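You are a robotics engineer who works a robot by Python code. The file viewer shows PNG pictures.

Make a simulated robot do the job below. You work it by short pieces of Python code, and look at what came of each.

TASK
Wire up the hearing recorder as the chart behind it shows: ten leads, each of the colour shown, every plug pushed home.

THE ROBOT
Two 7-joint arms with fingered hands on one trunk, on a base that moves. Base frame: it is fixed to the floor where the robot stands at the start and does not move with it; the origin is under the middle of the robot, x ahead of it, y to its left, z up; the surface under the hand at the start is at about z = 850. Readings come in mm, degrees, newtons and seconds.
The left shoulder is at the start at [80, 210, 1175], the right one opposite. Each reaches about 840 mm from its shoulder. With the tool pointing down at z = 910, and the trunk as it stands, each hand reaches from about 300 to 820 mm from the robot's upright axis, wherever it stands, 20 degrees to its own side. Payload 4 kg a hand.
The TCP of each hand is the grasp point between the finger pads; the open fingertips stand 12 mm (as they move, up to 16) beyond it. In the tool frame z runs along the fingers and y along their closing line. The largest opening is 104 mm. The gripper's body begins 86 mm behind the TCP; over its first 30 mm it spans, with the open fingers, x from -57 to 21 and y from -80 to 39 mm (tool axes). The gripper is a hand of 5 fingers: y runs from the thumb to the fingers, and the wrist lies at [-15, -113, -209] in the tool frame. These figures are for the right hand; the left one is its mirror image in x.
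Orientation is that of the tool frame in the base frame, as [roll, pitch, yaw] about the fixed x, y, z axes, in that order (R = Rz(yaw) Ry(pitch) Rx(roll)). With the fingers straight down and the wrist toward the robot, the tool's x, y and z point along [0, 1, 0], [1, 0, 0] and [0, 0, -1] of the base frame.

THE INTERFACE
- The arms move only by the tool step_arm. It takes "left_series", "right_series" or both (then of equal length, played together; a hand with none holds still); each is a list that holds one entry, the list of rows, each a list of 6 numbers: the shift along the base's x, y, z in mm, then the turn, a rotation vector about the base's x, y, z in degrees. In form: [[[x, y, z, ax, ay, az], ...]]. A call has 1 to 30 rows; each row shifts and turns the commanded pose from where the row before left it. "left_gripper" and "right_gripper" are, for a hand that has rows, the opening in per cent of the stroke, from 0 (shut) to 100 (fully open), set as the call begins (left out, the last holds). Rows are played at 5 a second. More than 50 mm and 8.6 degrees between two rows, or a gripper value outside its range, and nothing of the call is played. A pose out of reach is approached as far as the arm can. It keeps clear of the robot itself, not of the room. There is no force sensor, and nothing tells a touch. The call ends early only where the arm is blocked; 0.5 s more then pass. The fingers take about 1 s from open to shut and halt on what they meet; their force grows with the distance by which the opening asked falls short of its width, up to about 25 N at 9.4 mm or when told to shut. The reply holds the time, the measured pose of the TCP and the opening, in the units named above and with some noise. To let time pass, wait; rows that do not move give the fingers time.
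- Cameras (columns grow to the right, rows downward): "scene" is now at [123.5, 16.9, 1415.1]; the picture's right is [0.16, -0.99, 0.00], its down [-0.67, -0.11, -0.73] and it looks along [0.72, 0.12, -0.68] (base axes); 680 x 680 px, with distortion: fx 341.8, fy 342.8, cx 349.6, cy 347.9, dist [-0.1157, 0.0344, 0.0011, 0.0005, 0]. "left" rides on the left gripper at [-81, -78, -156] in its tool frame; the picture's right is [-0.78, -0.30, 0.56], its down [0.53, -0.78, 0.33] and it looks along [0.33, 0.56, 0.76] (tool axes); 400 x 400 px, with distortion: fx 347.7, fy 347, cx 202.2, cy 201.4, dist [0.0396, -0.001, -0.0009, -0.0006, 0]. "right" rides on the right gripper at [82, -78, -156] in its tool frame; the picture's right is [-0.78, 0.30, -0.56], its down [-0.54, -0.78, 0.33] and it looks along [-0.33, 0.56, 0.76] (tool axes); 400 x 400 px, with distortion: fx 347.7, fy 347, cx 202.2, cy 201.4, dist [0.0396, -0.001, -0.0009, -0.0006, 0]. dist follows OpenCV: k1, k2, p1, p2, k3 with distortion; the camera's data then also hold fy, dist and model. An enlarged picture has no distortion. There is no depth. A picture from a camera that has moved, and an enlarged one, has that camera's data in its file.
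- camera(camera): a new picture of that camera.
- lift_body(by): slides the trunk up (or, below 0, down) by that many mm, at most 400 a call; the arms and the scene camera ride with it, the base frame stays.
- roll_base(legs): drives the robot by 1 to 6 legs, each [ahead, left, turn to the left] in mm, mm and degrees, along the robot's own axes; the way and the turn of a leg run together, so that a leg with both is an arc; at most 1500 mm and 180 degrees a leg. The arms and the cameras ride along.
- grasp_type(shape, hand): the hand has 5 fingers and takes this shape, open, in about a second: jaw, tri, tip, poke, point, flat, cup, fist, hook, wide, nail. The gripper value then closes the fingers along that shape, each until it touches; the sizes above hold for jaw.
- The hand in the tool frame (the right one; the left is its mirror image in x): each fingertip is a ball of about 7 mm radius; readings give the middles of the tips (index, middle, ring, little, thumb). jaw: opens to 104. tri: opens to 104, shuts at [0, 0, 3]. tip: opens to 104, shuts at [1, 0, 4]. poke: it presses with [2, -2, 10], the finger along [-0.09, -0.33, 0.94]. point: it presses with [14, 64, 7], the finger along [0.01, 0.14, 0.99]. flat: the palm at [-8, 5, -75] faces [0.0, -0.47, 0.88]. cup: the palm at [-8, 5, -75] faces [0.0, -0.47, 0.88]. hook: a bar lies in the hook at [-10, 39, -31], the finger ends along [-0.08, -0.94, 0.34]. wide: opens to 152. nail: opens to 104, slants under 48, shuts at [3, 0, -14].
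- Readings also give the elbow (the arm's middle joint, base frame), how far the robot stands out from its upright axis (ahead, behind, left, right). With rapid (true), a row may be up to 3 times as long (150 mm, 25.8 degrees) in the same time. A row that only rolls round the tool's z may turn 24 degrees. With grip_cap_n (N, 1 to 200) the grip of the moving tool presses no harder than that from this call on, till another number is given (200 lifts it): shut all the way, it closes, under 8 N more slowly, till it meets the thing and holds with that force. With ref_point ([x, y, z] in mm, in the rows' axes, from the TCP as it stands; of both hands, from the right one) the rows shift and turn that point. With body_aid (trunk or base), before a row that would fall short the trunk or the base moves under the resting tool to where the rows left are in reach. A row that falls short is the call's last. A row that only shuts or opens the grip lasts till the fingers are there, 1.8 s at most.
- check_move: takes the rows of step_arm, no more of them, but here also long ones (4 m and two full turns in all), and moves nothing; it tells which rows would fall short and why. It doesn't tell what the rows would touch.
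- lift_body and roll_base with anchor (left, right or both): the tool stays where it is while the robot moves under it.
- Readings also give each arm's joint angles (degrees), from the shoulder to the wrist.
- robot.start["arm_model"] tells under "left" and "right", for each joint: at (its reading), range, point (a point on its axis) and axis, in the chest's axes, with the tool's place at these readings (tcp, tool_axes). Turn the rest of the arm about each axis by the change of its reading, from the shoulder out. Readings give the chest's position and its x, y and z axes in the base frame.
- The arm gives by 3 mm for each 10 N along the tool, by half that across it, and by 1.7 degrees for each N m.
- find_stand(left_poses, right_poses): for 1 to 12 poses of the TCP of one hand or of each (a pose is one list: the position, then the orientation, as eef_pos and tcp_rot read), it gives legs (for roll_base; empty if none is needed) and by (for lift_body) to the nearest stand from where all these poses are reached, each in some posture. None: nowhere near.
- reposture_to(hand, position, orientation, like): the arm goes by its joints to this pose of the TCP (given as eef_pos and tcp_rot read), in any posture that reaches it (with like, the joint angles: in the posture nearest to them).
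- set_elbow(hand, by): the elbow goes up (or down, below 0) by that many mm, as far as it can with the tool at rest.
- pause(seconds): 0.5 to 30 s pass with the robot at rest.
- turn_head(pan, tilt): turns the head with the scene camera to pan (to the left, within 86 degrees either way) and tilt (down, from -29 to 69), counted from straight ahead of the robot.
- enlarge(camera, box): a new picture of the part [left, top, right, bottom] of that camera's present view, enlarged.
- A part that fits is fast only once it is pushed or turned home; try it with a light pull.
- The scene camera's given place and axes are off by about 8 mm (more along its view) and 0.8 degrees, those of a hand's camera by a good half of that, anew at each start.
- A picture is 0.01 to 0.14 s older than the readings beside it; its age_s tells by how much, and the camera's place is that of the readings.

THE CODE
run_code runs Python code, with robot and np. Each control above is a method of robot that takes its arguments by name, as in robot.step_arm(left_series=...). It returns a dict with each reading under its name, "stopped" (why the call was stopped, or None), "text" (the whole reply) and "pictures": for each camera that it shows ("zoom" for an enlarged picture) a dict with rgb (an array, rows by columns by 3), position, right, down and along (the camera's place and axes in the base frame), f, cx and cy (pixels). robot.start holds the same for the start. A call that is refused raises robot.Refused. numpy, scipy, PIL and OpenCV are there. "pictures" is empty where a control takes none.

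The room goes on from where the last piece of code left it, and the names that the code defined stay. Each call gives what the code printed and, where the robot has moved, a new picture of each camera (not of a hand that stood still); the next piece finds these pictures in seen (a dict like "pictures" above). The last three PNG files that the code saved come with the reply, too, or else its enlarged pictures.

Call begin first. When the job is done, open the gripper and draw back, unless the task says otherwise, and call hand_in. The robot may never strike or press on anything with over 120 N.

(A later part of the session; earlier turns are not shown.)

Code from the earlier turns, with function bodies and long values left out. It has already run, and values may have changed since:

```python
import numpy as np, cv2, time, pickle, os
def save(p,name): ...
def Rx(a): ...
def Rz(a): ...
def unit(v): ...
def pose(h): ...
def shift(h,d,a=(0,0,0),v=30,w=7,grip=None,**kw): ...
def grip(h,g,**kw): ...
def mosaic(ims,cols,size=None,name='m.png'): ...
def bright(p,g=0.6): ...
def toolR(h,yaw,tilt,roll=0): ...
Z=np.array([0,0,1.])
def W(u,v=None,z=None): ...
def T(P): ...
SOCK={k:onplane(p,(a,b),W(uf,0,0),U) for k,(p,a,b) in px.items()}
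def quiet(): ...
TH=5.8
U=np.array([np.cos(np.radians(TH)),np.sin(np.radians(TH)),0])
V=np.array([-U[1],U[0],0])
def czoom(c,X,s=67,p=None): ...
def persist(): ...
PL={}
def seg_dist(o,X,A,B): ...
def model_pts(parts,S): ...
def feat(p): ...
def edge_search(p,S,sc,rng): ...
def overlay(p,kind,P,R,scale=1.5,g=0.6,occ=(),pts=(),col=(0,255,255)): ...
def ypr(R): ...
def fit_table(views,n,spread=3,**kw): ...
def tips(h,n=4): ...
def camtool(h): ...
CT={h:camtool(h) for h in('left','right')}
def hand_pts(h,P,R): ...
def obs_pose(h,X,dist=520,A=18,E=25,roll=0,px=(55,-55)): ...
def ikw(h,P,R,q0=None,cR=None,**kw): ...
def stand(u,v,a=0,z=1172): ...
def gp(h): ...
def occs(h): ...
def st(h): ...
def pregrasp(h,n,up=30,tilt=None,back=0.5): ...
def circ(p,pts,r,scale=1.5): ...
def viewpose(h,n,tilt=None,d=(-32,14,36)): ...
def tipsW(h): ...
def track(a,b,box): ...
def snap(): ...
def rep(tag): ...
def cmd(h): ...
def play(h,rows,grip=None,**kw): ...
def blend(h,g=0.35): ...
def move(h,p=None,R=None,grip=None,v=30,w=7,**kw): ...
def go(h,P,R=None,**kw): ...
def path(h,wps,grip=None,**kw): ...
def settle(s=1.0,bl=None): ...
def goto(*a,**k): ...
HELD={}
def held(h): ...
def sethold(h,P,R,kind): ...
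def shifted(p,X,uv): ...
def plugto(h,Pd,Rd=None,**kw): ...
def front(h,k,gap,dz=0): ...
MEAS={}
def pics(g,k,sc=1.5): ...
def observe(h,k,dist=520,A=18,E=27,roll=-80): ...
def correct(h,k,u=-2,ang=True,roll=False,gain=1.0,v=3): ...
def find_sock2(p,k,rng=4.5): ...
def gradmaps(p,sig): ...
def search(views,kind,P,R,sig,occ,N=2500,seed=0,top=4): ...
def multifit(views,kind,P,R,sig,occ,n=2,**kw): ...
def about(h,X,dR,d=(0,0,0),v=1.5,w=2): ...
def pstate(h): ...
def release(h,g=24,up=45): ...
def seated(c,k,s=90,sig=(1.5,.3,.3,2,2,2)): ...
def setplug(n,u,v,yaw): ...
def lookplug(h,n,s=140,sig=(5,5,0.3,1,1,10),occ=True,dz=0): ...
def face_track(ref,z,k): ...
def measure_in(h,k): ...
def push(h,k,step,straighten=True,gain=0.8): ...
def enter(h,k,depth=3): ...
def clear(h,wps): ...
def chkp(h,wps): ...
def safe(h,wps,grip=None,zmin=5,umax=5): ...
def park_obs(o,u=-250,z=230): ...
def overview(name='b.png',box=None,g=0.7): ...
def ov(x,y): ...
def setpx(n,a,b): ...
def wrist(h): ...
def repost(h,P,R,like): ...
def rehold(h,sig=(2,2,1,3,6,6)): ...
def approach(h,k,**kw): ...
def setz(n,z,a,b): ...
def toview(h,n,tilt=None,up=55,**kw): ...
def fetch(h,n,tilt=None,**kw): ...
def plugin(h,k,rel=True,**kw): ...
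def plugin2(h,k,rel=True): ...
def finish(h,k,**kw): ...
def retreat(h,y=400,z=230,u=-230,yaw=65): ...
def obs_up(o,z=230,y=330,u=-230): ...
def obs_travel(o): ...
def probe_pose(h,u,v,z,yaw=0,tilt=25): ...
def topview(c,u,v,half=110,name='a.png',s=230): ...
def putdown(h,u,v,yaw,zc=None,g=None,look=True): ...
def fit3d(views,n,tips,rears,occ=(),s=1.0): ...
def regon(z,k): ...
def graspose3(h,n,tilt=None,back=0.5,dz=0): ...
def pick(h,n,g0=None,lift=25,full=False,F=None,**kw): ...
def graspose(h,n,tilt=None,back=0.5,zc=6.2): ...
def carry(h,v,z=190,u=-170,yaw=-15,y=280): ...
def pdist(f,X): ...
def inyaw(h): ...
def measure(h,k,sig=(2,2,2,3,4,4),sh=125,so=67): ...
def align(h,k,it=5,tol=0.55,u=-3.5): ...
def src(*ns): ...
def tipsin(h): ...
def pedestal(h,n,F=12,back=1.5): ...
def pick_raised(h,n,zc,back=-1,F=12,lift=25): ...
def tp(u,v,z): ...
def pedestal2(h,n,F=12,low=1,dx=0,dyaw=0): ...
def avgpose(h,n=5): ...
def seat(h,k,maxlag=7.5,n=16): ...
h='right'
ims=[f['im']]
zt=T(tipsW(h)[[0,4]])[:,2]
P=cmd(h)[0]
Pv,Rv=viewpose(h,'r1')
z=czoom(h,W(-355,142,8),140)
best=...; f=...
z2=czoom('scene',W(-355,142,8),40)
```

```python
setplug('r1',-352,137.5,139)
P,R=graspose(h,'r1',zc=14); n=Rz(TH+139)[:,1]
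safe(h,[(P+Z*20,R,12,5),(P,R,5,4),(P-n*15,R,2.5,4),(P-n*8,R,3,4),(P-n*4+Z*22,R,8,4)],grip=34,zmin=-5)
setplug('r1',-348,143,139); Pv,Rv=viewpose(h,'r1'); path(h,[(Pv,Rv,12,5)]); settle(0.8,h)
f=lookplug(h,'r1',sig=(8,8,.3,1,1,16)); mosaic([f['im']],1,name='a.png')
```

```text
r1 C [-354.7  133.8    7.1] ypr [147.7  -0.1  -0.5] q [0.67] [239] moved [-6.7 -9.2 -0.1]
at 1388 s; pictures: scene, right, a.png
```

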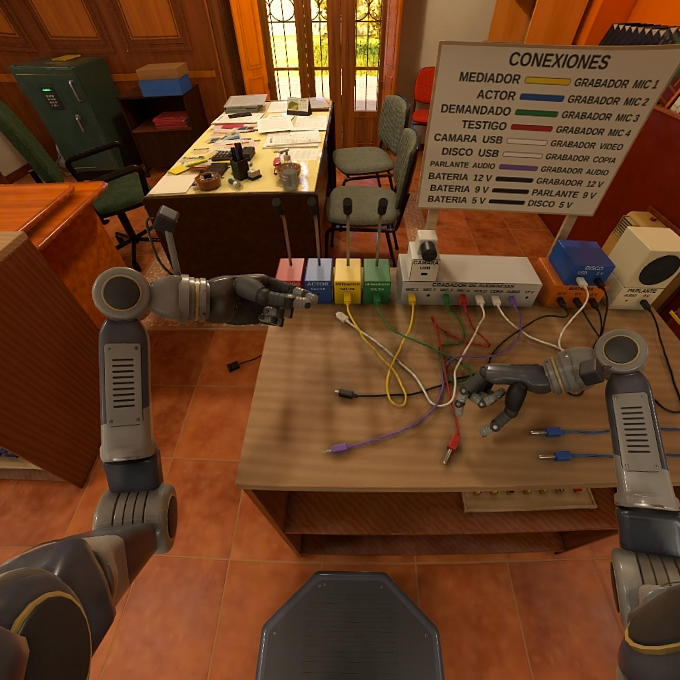

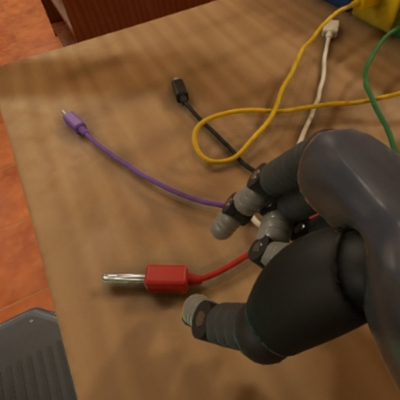

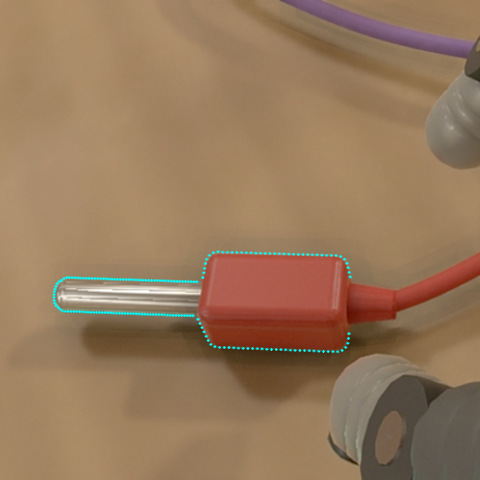

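```python
PL['r1'].update(P=f['C'],yaw=ypr(f['R'])[0]+TH,fit=f)
Pv,Rv=viewpose(h,'r1'); safe(h,[(Pv,Rv,12,5)],grip=26); settle(0.8,h); f=lookplug(h,'r1'); ims=[f['im']]
if f['q'][0]>0.62:
    PL['r1'].update(P=f['C'],yaw=ypr(f['R'])[0]+TH,fit=f); ims.append(pick(h,'r1',zc=7.2,F=12.5))
mosaic(ims,len(ims),name='a.png')
```

```text
r1 C [-354.3  133.3    7.1] ypr [147.9  -0.1  -0.4] q [0.67] [235] moved [ 0.3 -0.5 -0. ]
picked: z lag 0.1 w 10.2 ypr [149.8  -1.   -1.2] q [0.72] tips in plug [[-13.1, -12.9, 0.3], [-12.2, 11.9, -0.5]] tool [1.5, 11.6, 4.4] [-0.2, -13.2, 3.6]
at 1396 s; pictures: scene, right, a.png
```

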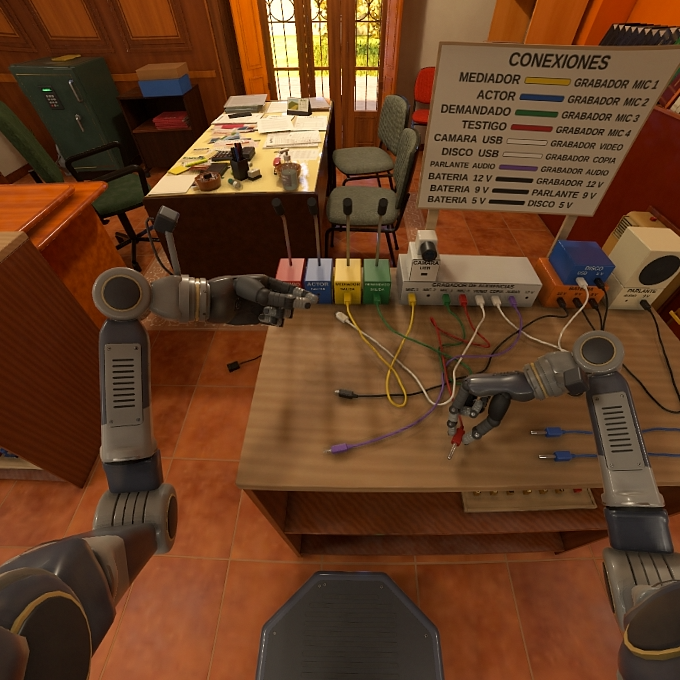

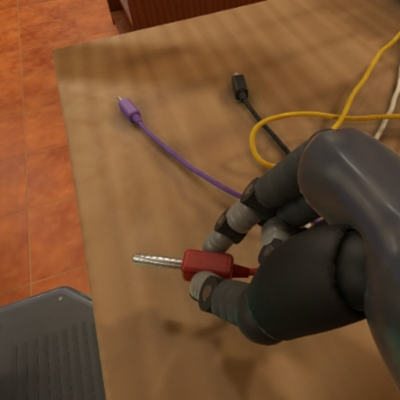

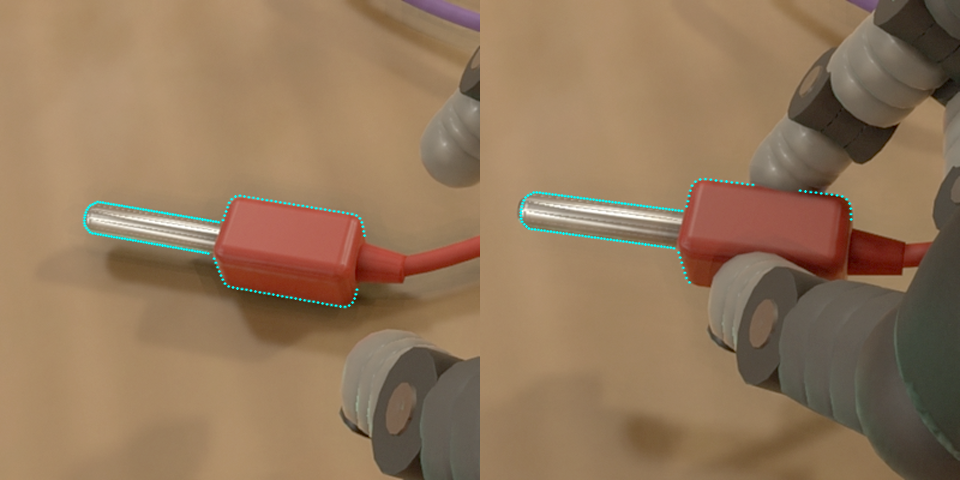

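```python
safe(h,[(W(-320,125,90),toolR(h,TH+135,40),12,5),(W(-210,110,140),toolR(h,TH+75,40),12,6)]); settle(0.5)
goto(-738,520); st(h); g=rehold(h); overview('b.png'); z=czoom('left',W(-190,190,5),210); save(bright(z),'a.png')
```

```text
base [-740.07  523.69    0.  ]
right tcp [-211.8  323.2  140.1] w 8.2 q [ 57.  40. -49. 109.  50. -79.  44.] elb [-573.  154.   84.]
rehold q [0.72] turned [-0.9  0.8 -2.5] shift [ 2.4 -0.6 -0.4] w 8.2
at 1404 s; pictures: scene, right, left, b.png, a.png
```

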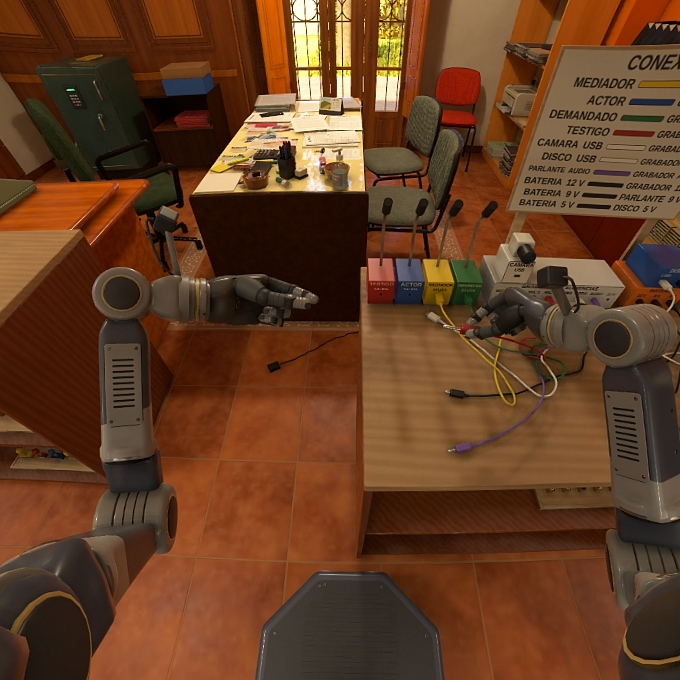

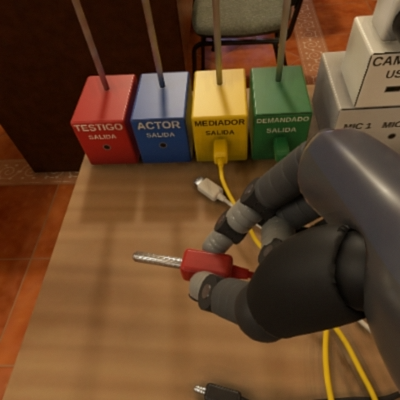

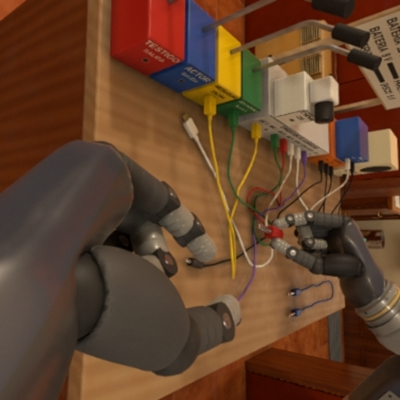

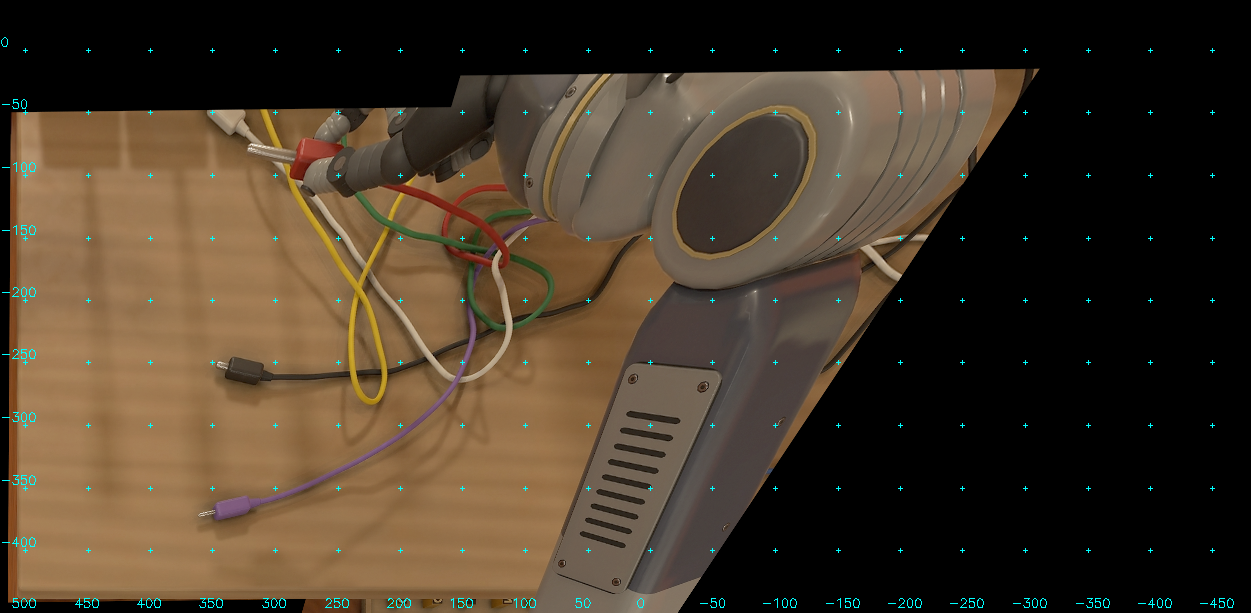

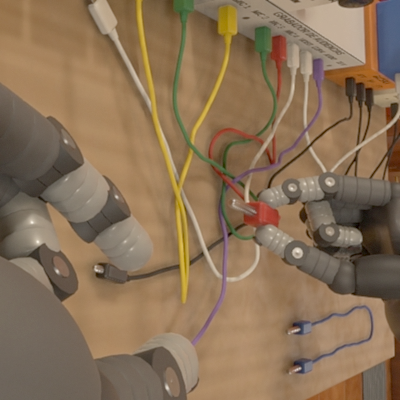

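```python
safe(h,[(W(-180,524-280,110),toolR(h,TH+15,40),15,6)]); goto(-738,741); g=rehold(h); st(h); k='TES'
ok=approach(h,k); print(ok)
if ok: ok=align(h,k); print(ok,tipsin(h).tolist()); mosaic(pics(MEAS[h],k,1.5),2,name='a.png')
```

```text
base [-736.74  740.57    0.1 ]
rehold q [0.88] turned [-0.1 -1.8  1.3] shift [-0.7  0.1  0.2] w 8.2
right tcp [-177.6  463.7  109.4] w 8.2 q [ 41.  34. -53. 110. -11. -94. 100.] elb [-548.  413.   68.]
rehold q [0.89] turned [-0.3  1.6 -1.8] shift [-0.7  1.5 -1.2] w 8.3
right tcp [-53.  458.8  31.8] w 8.3 q [ 19.  47. -47.  66. -18. -86. 129.] elb [-460.  451.  108.]
True
tip [-2.59 -4.56 -5.11] ypr [0.9 1.  0.3] q [0.7  0.87] | side 0.60 hold 0.92 [-1.1  3.3] BAD
False [[-18.3, -11.5, 6.7], [-18.7, 13.1, 7.6]]
at 1415 s; pictures: scene, right, left, a.png
```

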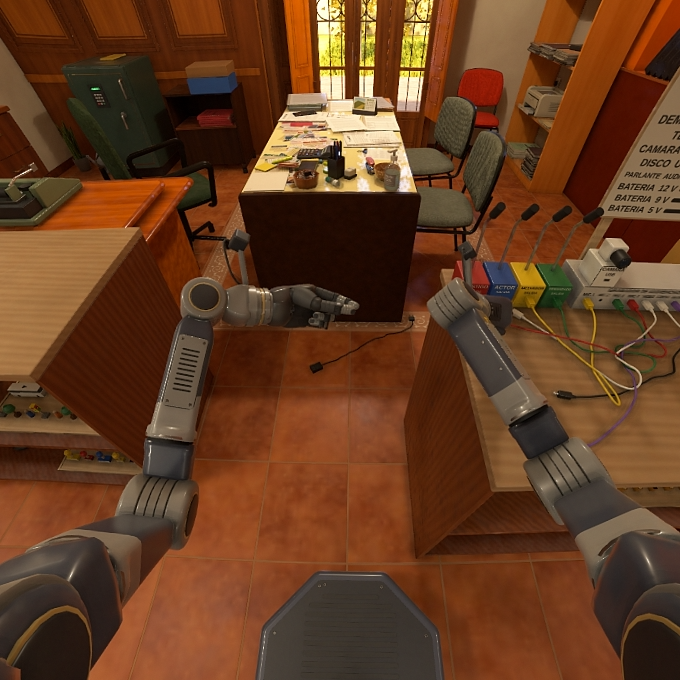

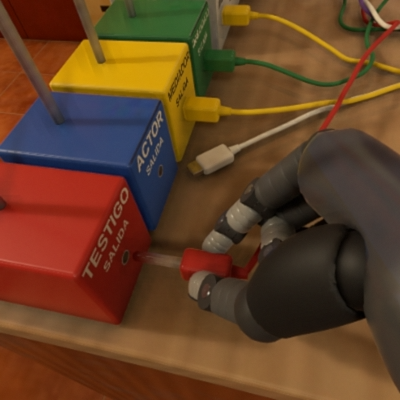

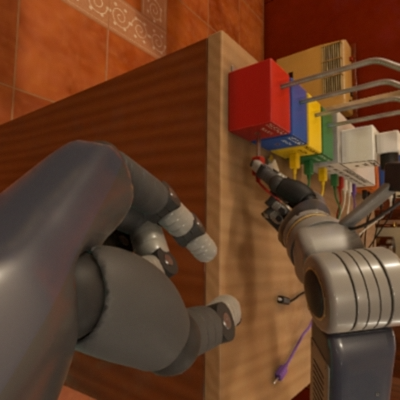

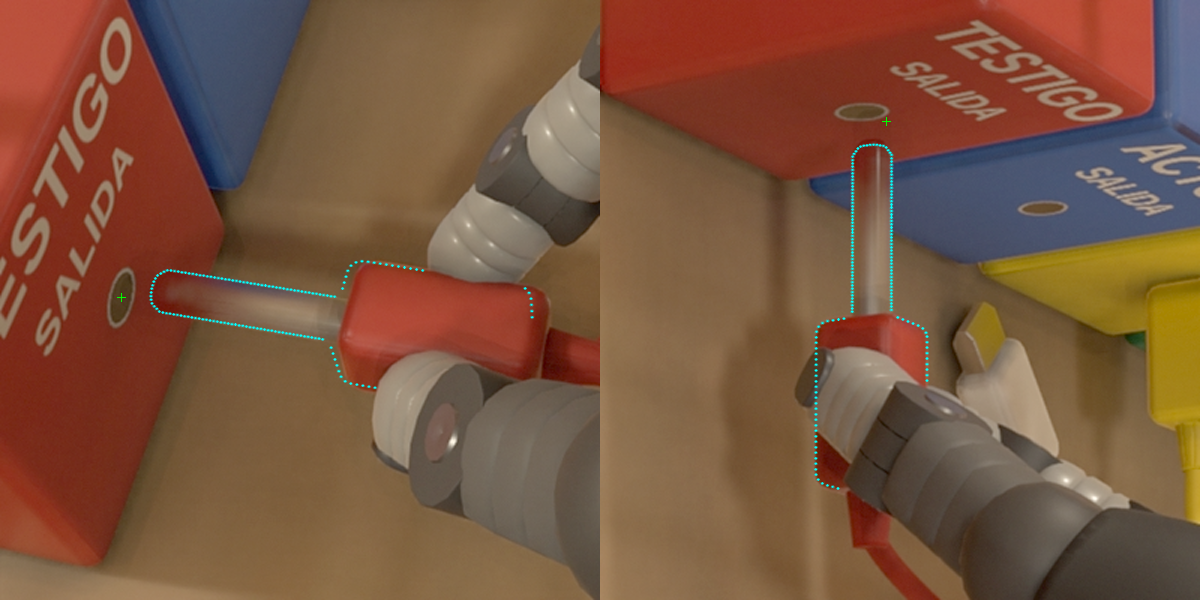

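```python
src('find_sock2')
z=czoom('left',SOCK[k]-20*U,67)
for r in (3.8,6,8): f=find_sock2(z,k,rng=r); print(r,round(f['score'],2),f['off'].round(1))
quiet()
```

```text
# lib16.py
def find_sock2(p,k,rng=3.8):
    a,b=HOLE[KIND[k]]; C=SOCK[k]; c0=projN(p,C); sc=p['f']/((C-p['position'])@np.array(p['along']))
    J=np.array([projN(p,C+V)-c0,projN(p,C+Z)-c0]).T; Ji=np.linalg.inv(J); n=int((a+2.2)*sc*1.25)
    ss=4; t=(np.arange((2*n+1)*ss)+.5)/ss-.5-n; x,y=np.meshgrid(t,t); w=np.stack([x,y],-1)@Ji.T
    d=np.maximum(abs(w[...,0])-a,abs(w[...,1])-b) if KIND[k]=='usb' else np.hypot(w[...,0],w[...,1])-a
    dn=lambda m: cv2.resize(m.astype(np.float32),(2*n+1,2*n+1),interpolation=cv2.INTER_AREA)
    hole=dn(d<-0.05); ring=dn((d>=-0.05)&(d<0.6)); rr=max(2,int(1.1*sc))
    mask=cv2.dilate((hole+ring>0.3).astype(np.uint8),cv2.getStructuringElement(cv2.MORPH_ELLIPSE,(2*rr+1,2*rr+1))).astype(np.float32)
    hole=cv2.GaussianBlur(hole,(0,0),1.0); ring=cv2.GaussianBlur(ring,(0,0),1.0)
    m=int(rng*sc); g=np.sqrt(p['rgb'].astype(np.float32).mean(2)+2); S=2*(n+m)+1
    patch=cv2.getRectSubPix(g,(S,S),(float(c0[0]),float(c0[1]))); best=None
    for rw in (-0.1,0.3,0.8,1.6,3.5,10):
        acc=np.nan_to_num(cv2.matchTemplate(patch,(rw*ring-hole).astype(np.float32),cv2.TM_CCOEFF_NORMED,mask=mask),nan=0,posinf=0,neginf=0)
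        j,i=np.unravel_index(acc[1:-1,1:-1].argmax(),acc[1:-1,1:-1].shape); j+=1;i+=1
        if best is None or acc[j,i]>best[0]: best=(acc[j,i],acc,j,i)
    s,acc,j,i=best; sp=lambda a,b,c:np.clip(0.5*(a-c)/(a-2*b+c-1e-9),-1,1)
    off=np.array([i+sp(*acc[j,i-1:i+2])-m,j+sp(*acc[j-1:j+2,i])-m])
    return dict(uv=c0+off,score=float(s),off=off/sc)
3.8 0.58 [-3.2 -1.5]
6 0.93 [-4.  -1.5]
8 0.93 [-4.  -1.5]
at 1415 s; pictures: q.png
```

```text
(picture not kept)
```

```python
find_sock2.__defaults__=(6.5,)
# undo the bad update of the held pose: tips belong at (-13, +-12.5, 0) in the plug
Ph,Rh=held(h); t=tipsin(h).mean(0); sethold(h,Ph+Rh@(t-np.array([-12.7,0,0])),Rh,'jack'); HELD[h]['name']='r1'
g=rehold(h); print(tipsin(h).tolist())
ok=align(h,k); print(ok,tipsin(h).tolist()); mosaic(pics(MEAS[h],k,1.5),2,name='a.png')
```

```text
rehold q [0.92] turned [-1.1 -1.3  0.2] shift [2.7 2.7 0. ] w 8.3
[[-15.3, -15.0, -0.4], [-15.5, 9.6, 1.0]]
tip [-5.56 -1.82  0.84] ypr [0.6 0.9 0.3] q [0.88 0.89] | side 0.90 hold 0.92 [-1.1  3.3] 
tip [-4.23  0.21  0.52] ypr [ 1.6  0.7 -0.5] q [0.94 0.91] | side 0.91 hold 0.91 [-0.5  1.8] 
True [[-15.1, -12.5, 1.5], [-14.8, 12.5, 1.5]]
at 1416 s; pictures: scene, a.png
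```

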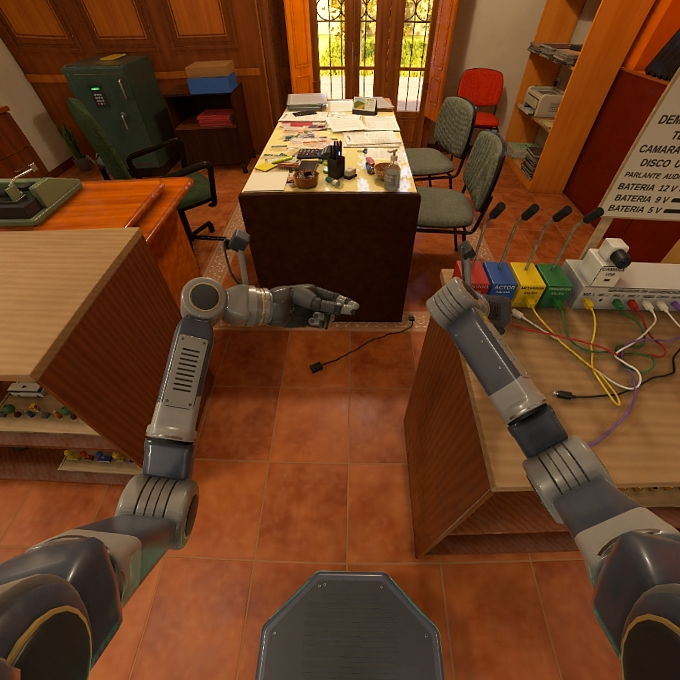

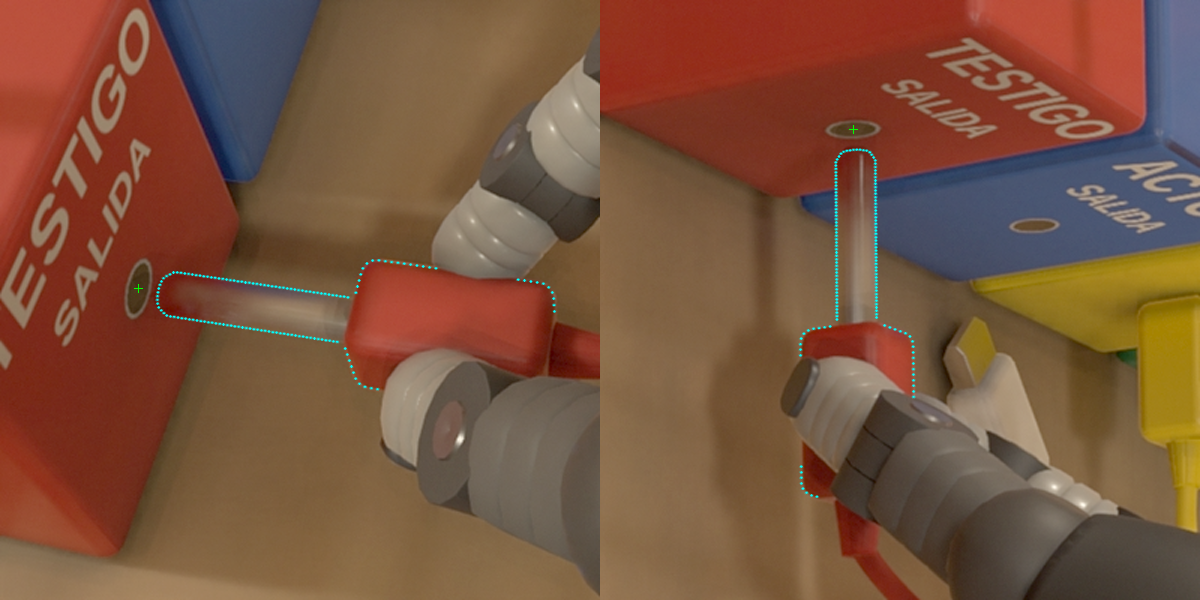

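```python
ok=plugin2(h,k); print(ok)
```

```text
tip [-4.19  0.26  0.55] ypr [ 1.8  0.9 -1.1] q [0.9  0.87] | side 0.90 hold 0.91 [-0.5  1.8] 
 gap 26.00 off [-0.1 -0.4] ypr [ 1.7  1.  -0.5] q [0.95 0.95] trk 0.88 lag [1.2 0.6 0.6] thx 0.0 
 gap 21.71 off [-0.  -0.2] ypr [ 0.2  0.4 -1.2] q [0.91 0.96] trk 0.89 lag [ 0.9 -1.3 -0.6] thx 1.2 
 gap 19.36 off [-0.  -0.2] ypr [ 0.9  0.  -1.3] q [0.95 0.95] trk 0.91 lag [-1.5 -1.2  1. ] thx 0.0 
 gap 12.79 off [-0.1 -0.2] ypr [-0.2 -0.3  0. ] q [0.94 0.82] trk 0.90 lag [-2.2 -0.4  0.6] thx 0.3 
 gap 10.92 off [0.1 0. ] ypr [-0.1 -0.2 -0.5] q [0.92 0.84] trk 0.97 lag [-3.6  0.9  1.2] thx -0.3 
 gap 3.26 off [-0.   0.2] ypr [ 0.8 -0.1 -0.2] q [0.83 0.9 ] trk 0.97 lag [-2.  -0.9  1.2] thx -0.3 
 gap 0.10 off [-0.   0.1] ypr [ 0.6 -0.6 -0.4] q [0.92 0.86] trk 0.96 lag [-2.6 -0.4  0.5] thx -0.3 
 gap 0.13 off [0. 0.] ypr [ 0.1 -0.9 -0.9] q [1.   0.89] trk 0.96 lag [-4.  -0.4  0.4] thx -0.3 
 gap 0.14 off [-0.   0.1] ypr [ 0.2 -1.  -0.5] q [0.95 0.97] trk 0.95 lag [-5.2 -0.3  0.5] thx 0.7 
home
after release gap 0.13 [ 0.3 -0.6  0.8] [0.99] trk 0.96
True
at 1437 s; pictures: scene, right, a.png
```

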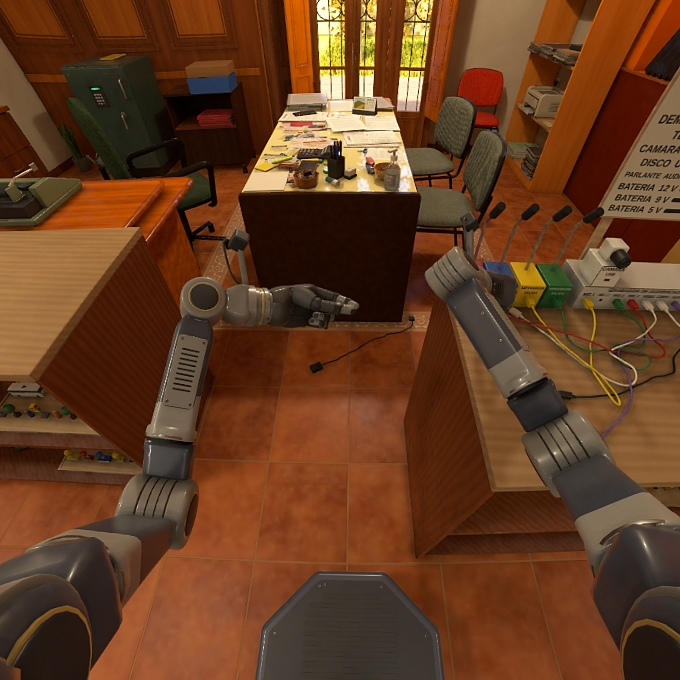

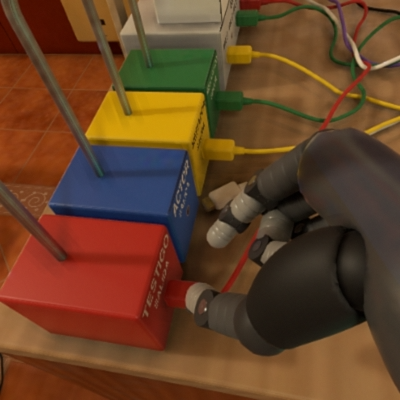

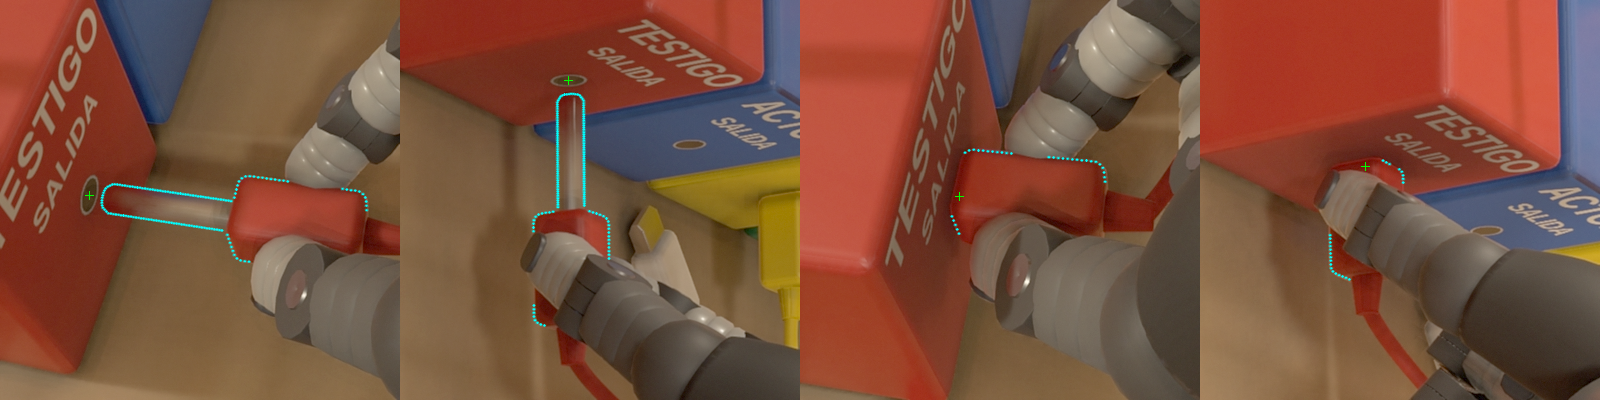

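```python
persist(); retreat('right'); obs_travel('left'); goto(-738,260); overview('b.png'); topview('scene',-170,130,half=115,name='a.png',s=170)
```

```text
base [-736.18  268.09   -0.5 ]
at 1447 s; pictures: scene, right, left, b.png, a.png
```

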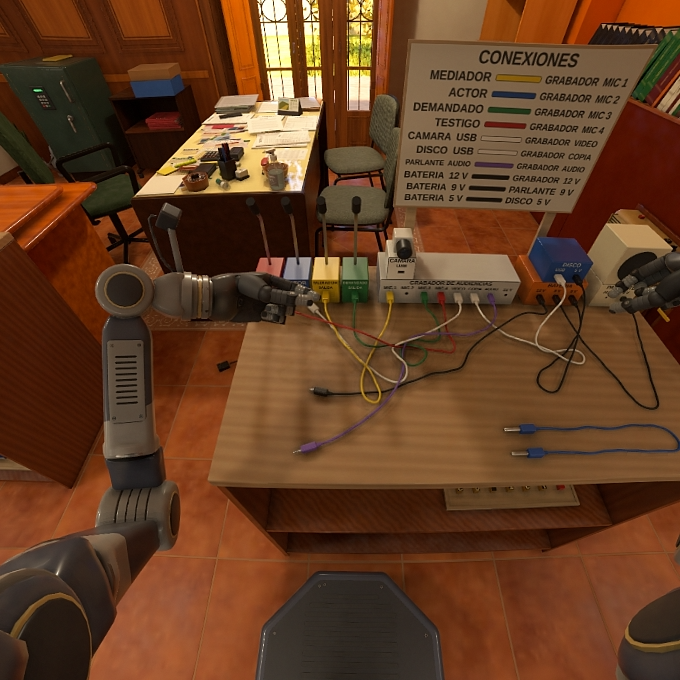

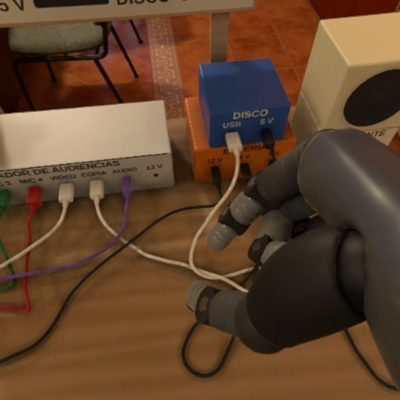

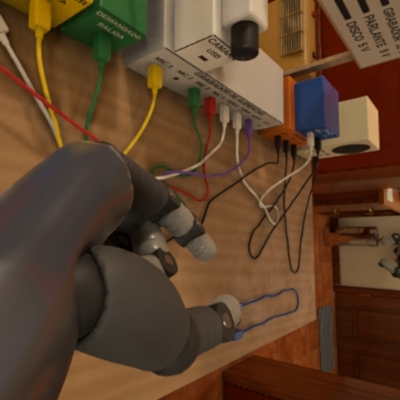

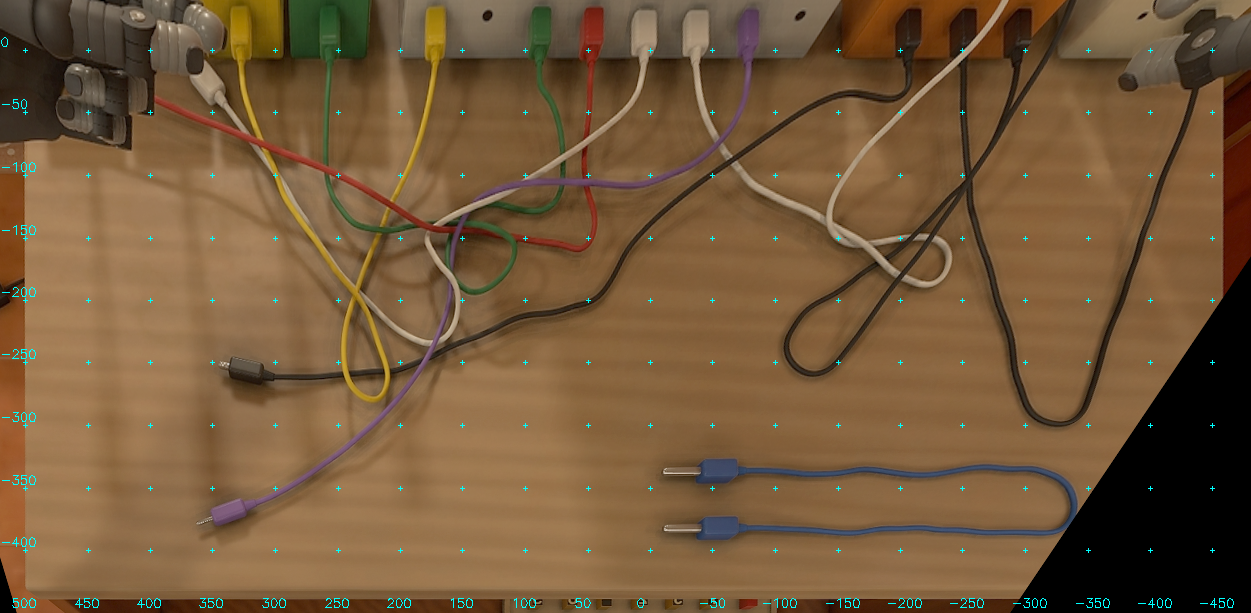

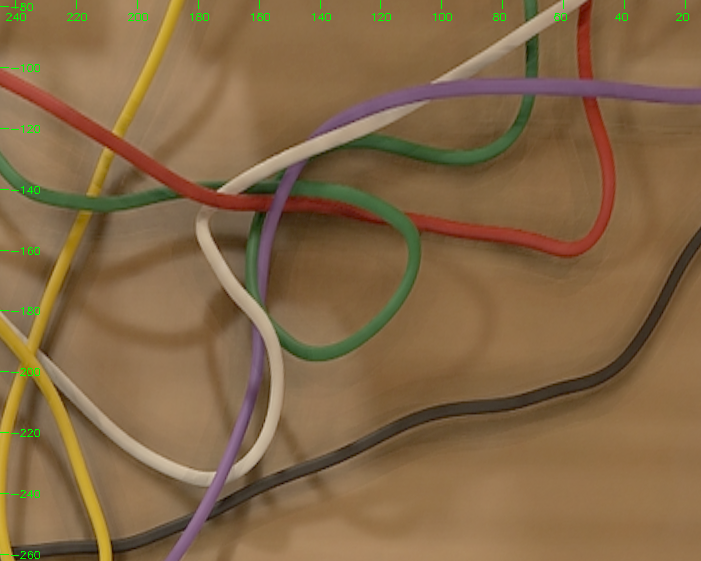

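```python
h='right'; X=W(-150,145,15)
z0=czoom('scene',X,50)
def lookat(h,X,yaw,tilt=40,dist=230):
    R=toolR(h,TH+yaw,tilt); Rc=R@CT[h][1]; al=Rc@unit([-0.25,-0.3,1]); C=X-al*dist; return C-R@CT[h][0],R
ims=[bright(z0)]
for yaw in (100,30):
    P,R=lookat(h,X,yaw,dist=290); print(T(P)); safe(h,[(P,R,20,6)]); settle(0.8,h); ims.append(bright(czoom(h,X,140)))
mosaic(ims,3,size=600,name='a.png')
```

```text
[-241.44   17.48    2.62]
Traceback (most recent call last):
  File "code192", line 7, in <module>
    P,R=lookat(h,X,yaw,dist=290); print(T(P)); safe(h,[(P,R,20,6)]); settle(0.8,h); ims.append(bright(czoom(h,X,140)))
                                               ~~~~^^^^^^^^^^^^^^^^
Exception: clearance right z -1 u -186
at 1447 s; pictures: 3020_zoom.png
```

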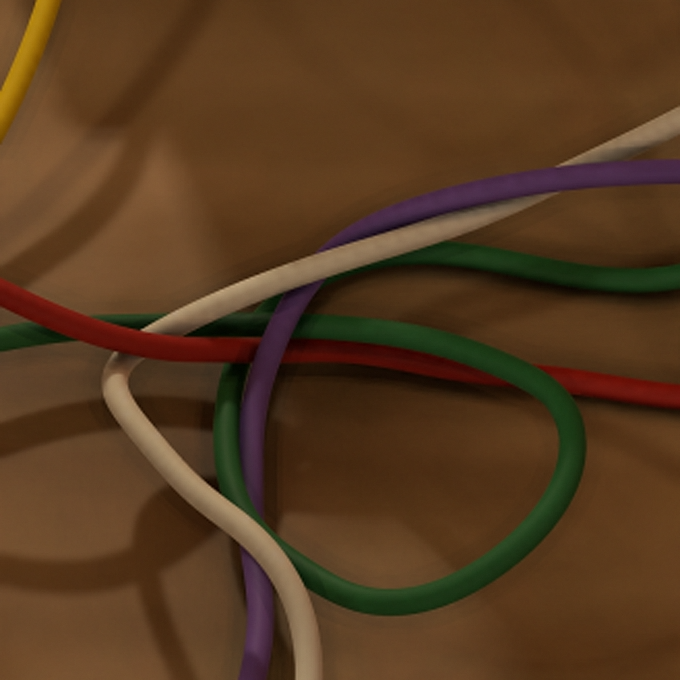

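```python
goto(-738,480); setpx('p2',(229,512),(198,523)); h='right'
f=toview(h,'p2'); ims=[f['im']]
if f['q'][0]>0.6:
    PL['p2'].update(P=f['C'],yaw=ypr(f['R'])[0]+TH,fit=f); ims.append(pick(h,'p2',zc=5.8,F=12))
mosaic(ims,len(ims),name='a.png')
```

```text
base [-740.6   480.93   -0.3 ]
p2 [-370.  337.] 110
right tcp [-371.7  296.4   44.4] w 26.0 q [  69.    7.  -38.  115.   61. -103.   -9.] elb [-666.  243.   20.]
p2 C [-368.7  338.1    5.8] ypr [109.8  -0.    0.2] q [0.65] [149] moved [0.9 1.3 0. ]
picked: z lag -0.3 w 10.7 ypr [108.9   0.1  -0.1] q [0.94] tips in plug [[-13.4, -10.9, -0.5], [-11.5, 11.2, 0.7]] tool [0.6, 10.5, 3.7] [2.4, -11.6, 2.6]
at 1461 s; pictures: scene, right, left, a.png
```

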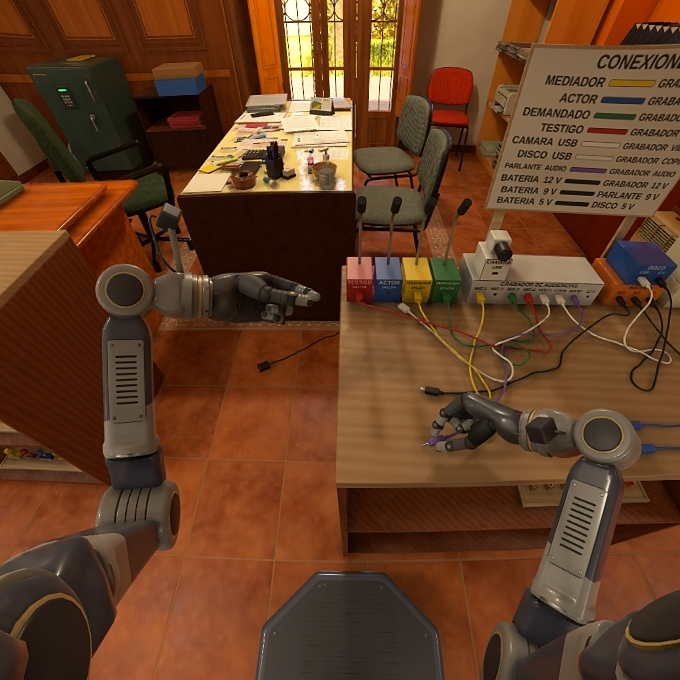

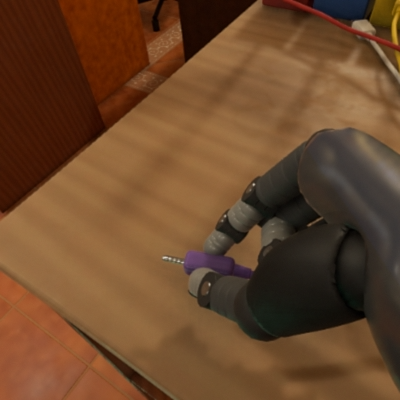

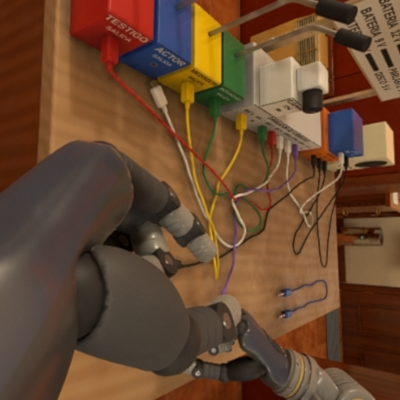

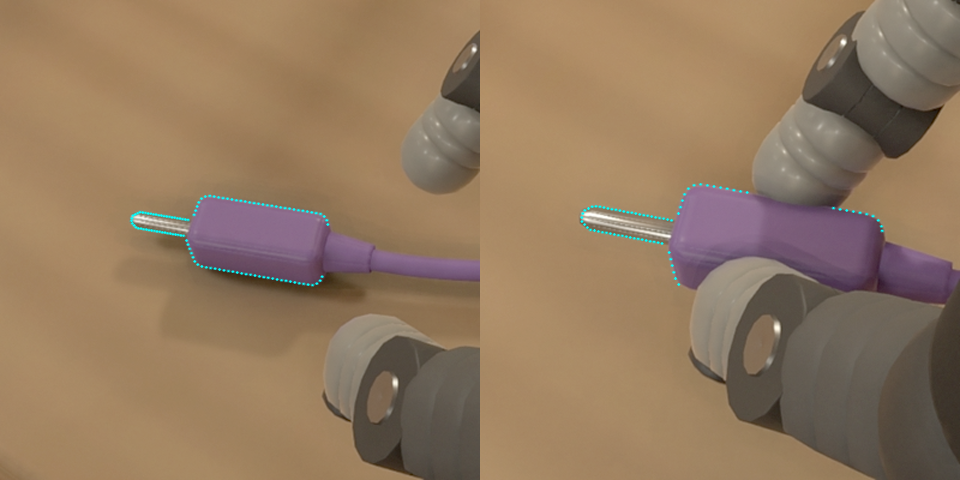

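```python
safe(h,[(W(-380,300,80),toolR(h,TH+108,40),12,5),(W(-370,260,105),toolR(h,TH+100,40),12,5)]); goto(-738,220)
safe(h,[(W(-300,-10,110),toolR(h,TH+70,40),15,6),(W(-240,-60,110),toolR(h,TH+15,40),15,6)]); g=rehold(h); goto(-738,130); st(h); g=rehold(h); overview('b.png'); mosaic([g['im']],1,name='a.png')
```

```text
base [-741.7   214.78   -0.5 ]
rehold q [0.89] turned [ -0.5  -5.8 -11.9] shift [ 2.7 -0.8  1.2] w 9.8
base [-734.84  130.95   -0.3 ]
right tcp [-234.8 -144.1  111.2] w 9.7 q [ 39.  22. -46. 122. -19. -97.  90.] elb [-592. -153.   40.]
rehold q [0.68] turned [  0.3  -7.9 -10.5] shift [ 0.7 -3.1  2.1] w 9.7
at 1478 s; pictures: scene, right, left, b.png, a.png
```

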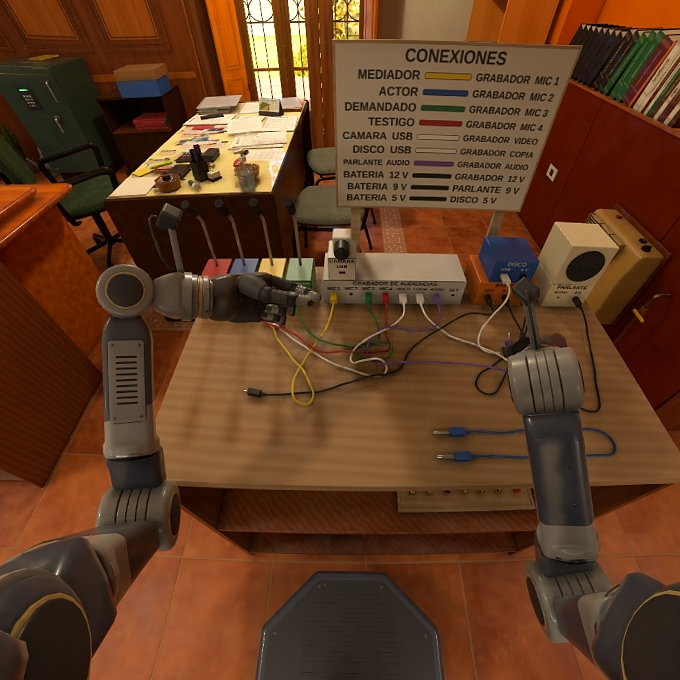

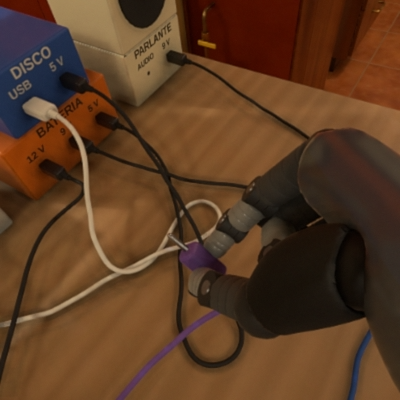

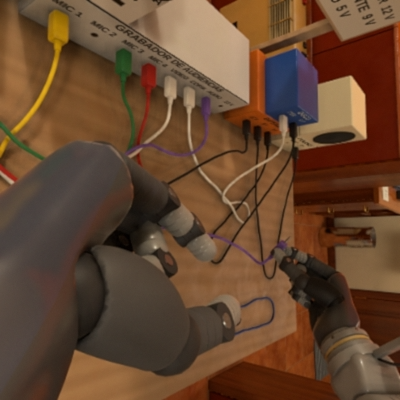

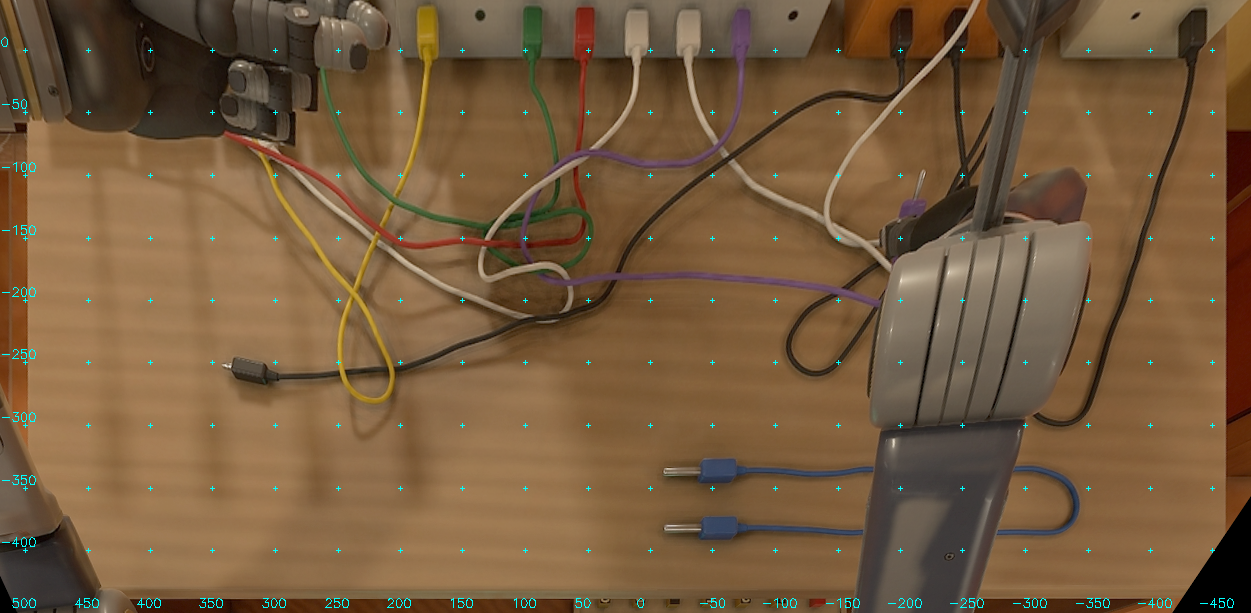

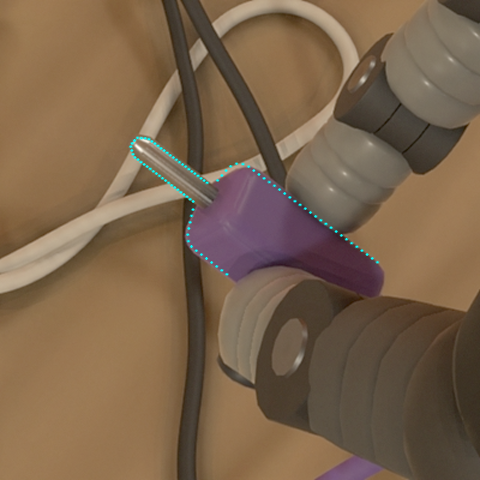

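```python
ims=[]
safe(h,[(W(-270,-135,60),toolR(h,TH-5,40),10,5)]); settle(0.6,h); st(h); g=rehold(h); print(ypr(g['R']).round(1)); ims.append(g['im'])
for yaw in (-20,-35,-50):
    print(yaw,chkp(h,[(W(-270,-135,50),toolR(h,TH+yaw,40))]))
mosaic(ims,len(ims),name='a.png')
```

```text
right tcp [-269.9 -134.9   61.2] w 8.8 q [  30.   13.  -51.  116.  -41. -104.  112.] elb [-621. -120.   28.]
rehold q [0.66] turned [  0.   -2.6 -11.6] shift [-0.3 -2.5  0.6] w 8.8
[-37.3  14.6   7.1]
-20 True
-35 True
-50 True
at 1485 s; pictures: scene, right, a.png
```

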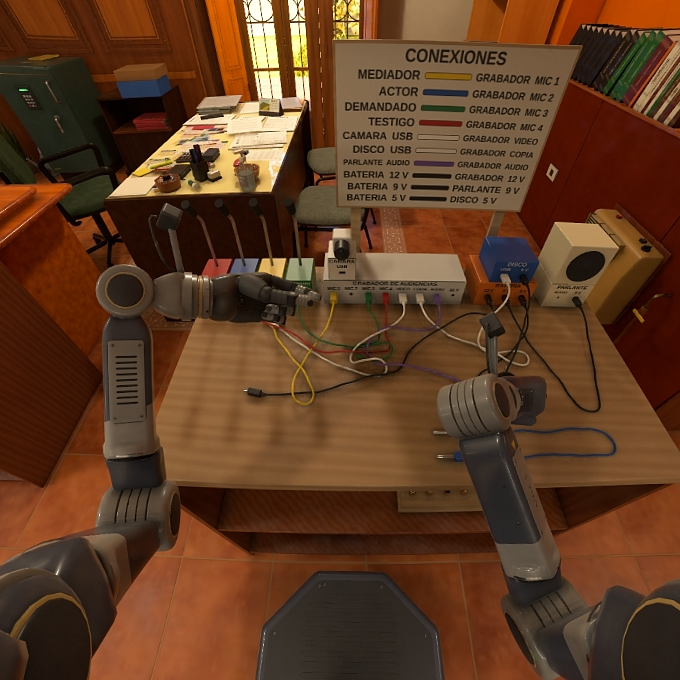

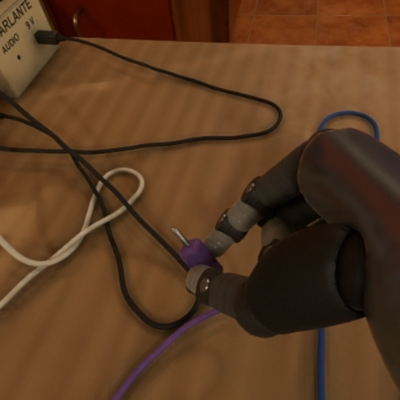

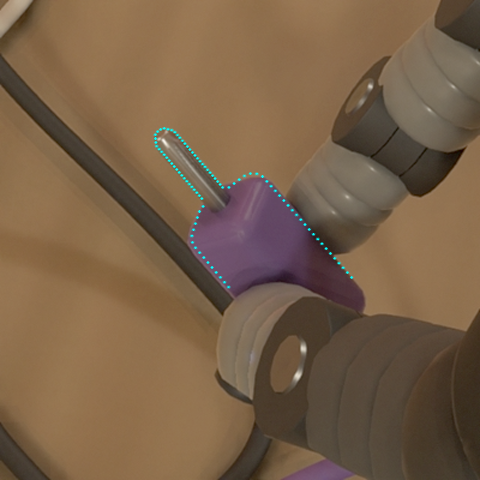

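```python
Ph,Rh=held(h); P,R=cmd(h); R2=toolR(h,TH-28,36); C=Ph-Rh[:,0]*13.3; a=R.T@(C-pose(h)[0])
Cd=W(-293,-140,9.5)
safe(h,[(Cd+Z*25-R2@a,R2,10,5),(Cd-R2@a,R2,4,4)],zmin=-5); settle(0.5); print(T(tipsW(h)[[0,4]]))
grip(h,28,grip_cap_n=200); settle(0.6); HELD.pop(h)
P=cmd(h)[0]; setplug('p2',-290,-135,-55); Pv,Rv=viewpose(h,'p2'); print(chkp(h,[(P+Z*22,None),(Pv,Rv)]))
safe(h,[(P+Z*24,None,6,4),(P+Z*50-U*40+V*40,None,12,4)]); settle(0.8,h); st(h)
topview(h,-285,-120,half=70,name='a.png')
```

```text
[[-300.53 -149.8     8.96]
 [-289.39 -129.9    10.6 ]]
True
right tcp [-339.1  -97.6   61.2] w 27.7 q [ -66.   20.   42.  111.  -73. -115.  116.] elb [-634.    7.   35.]
at 1494 s; pictures: scene, right, a.png
```

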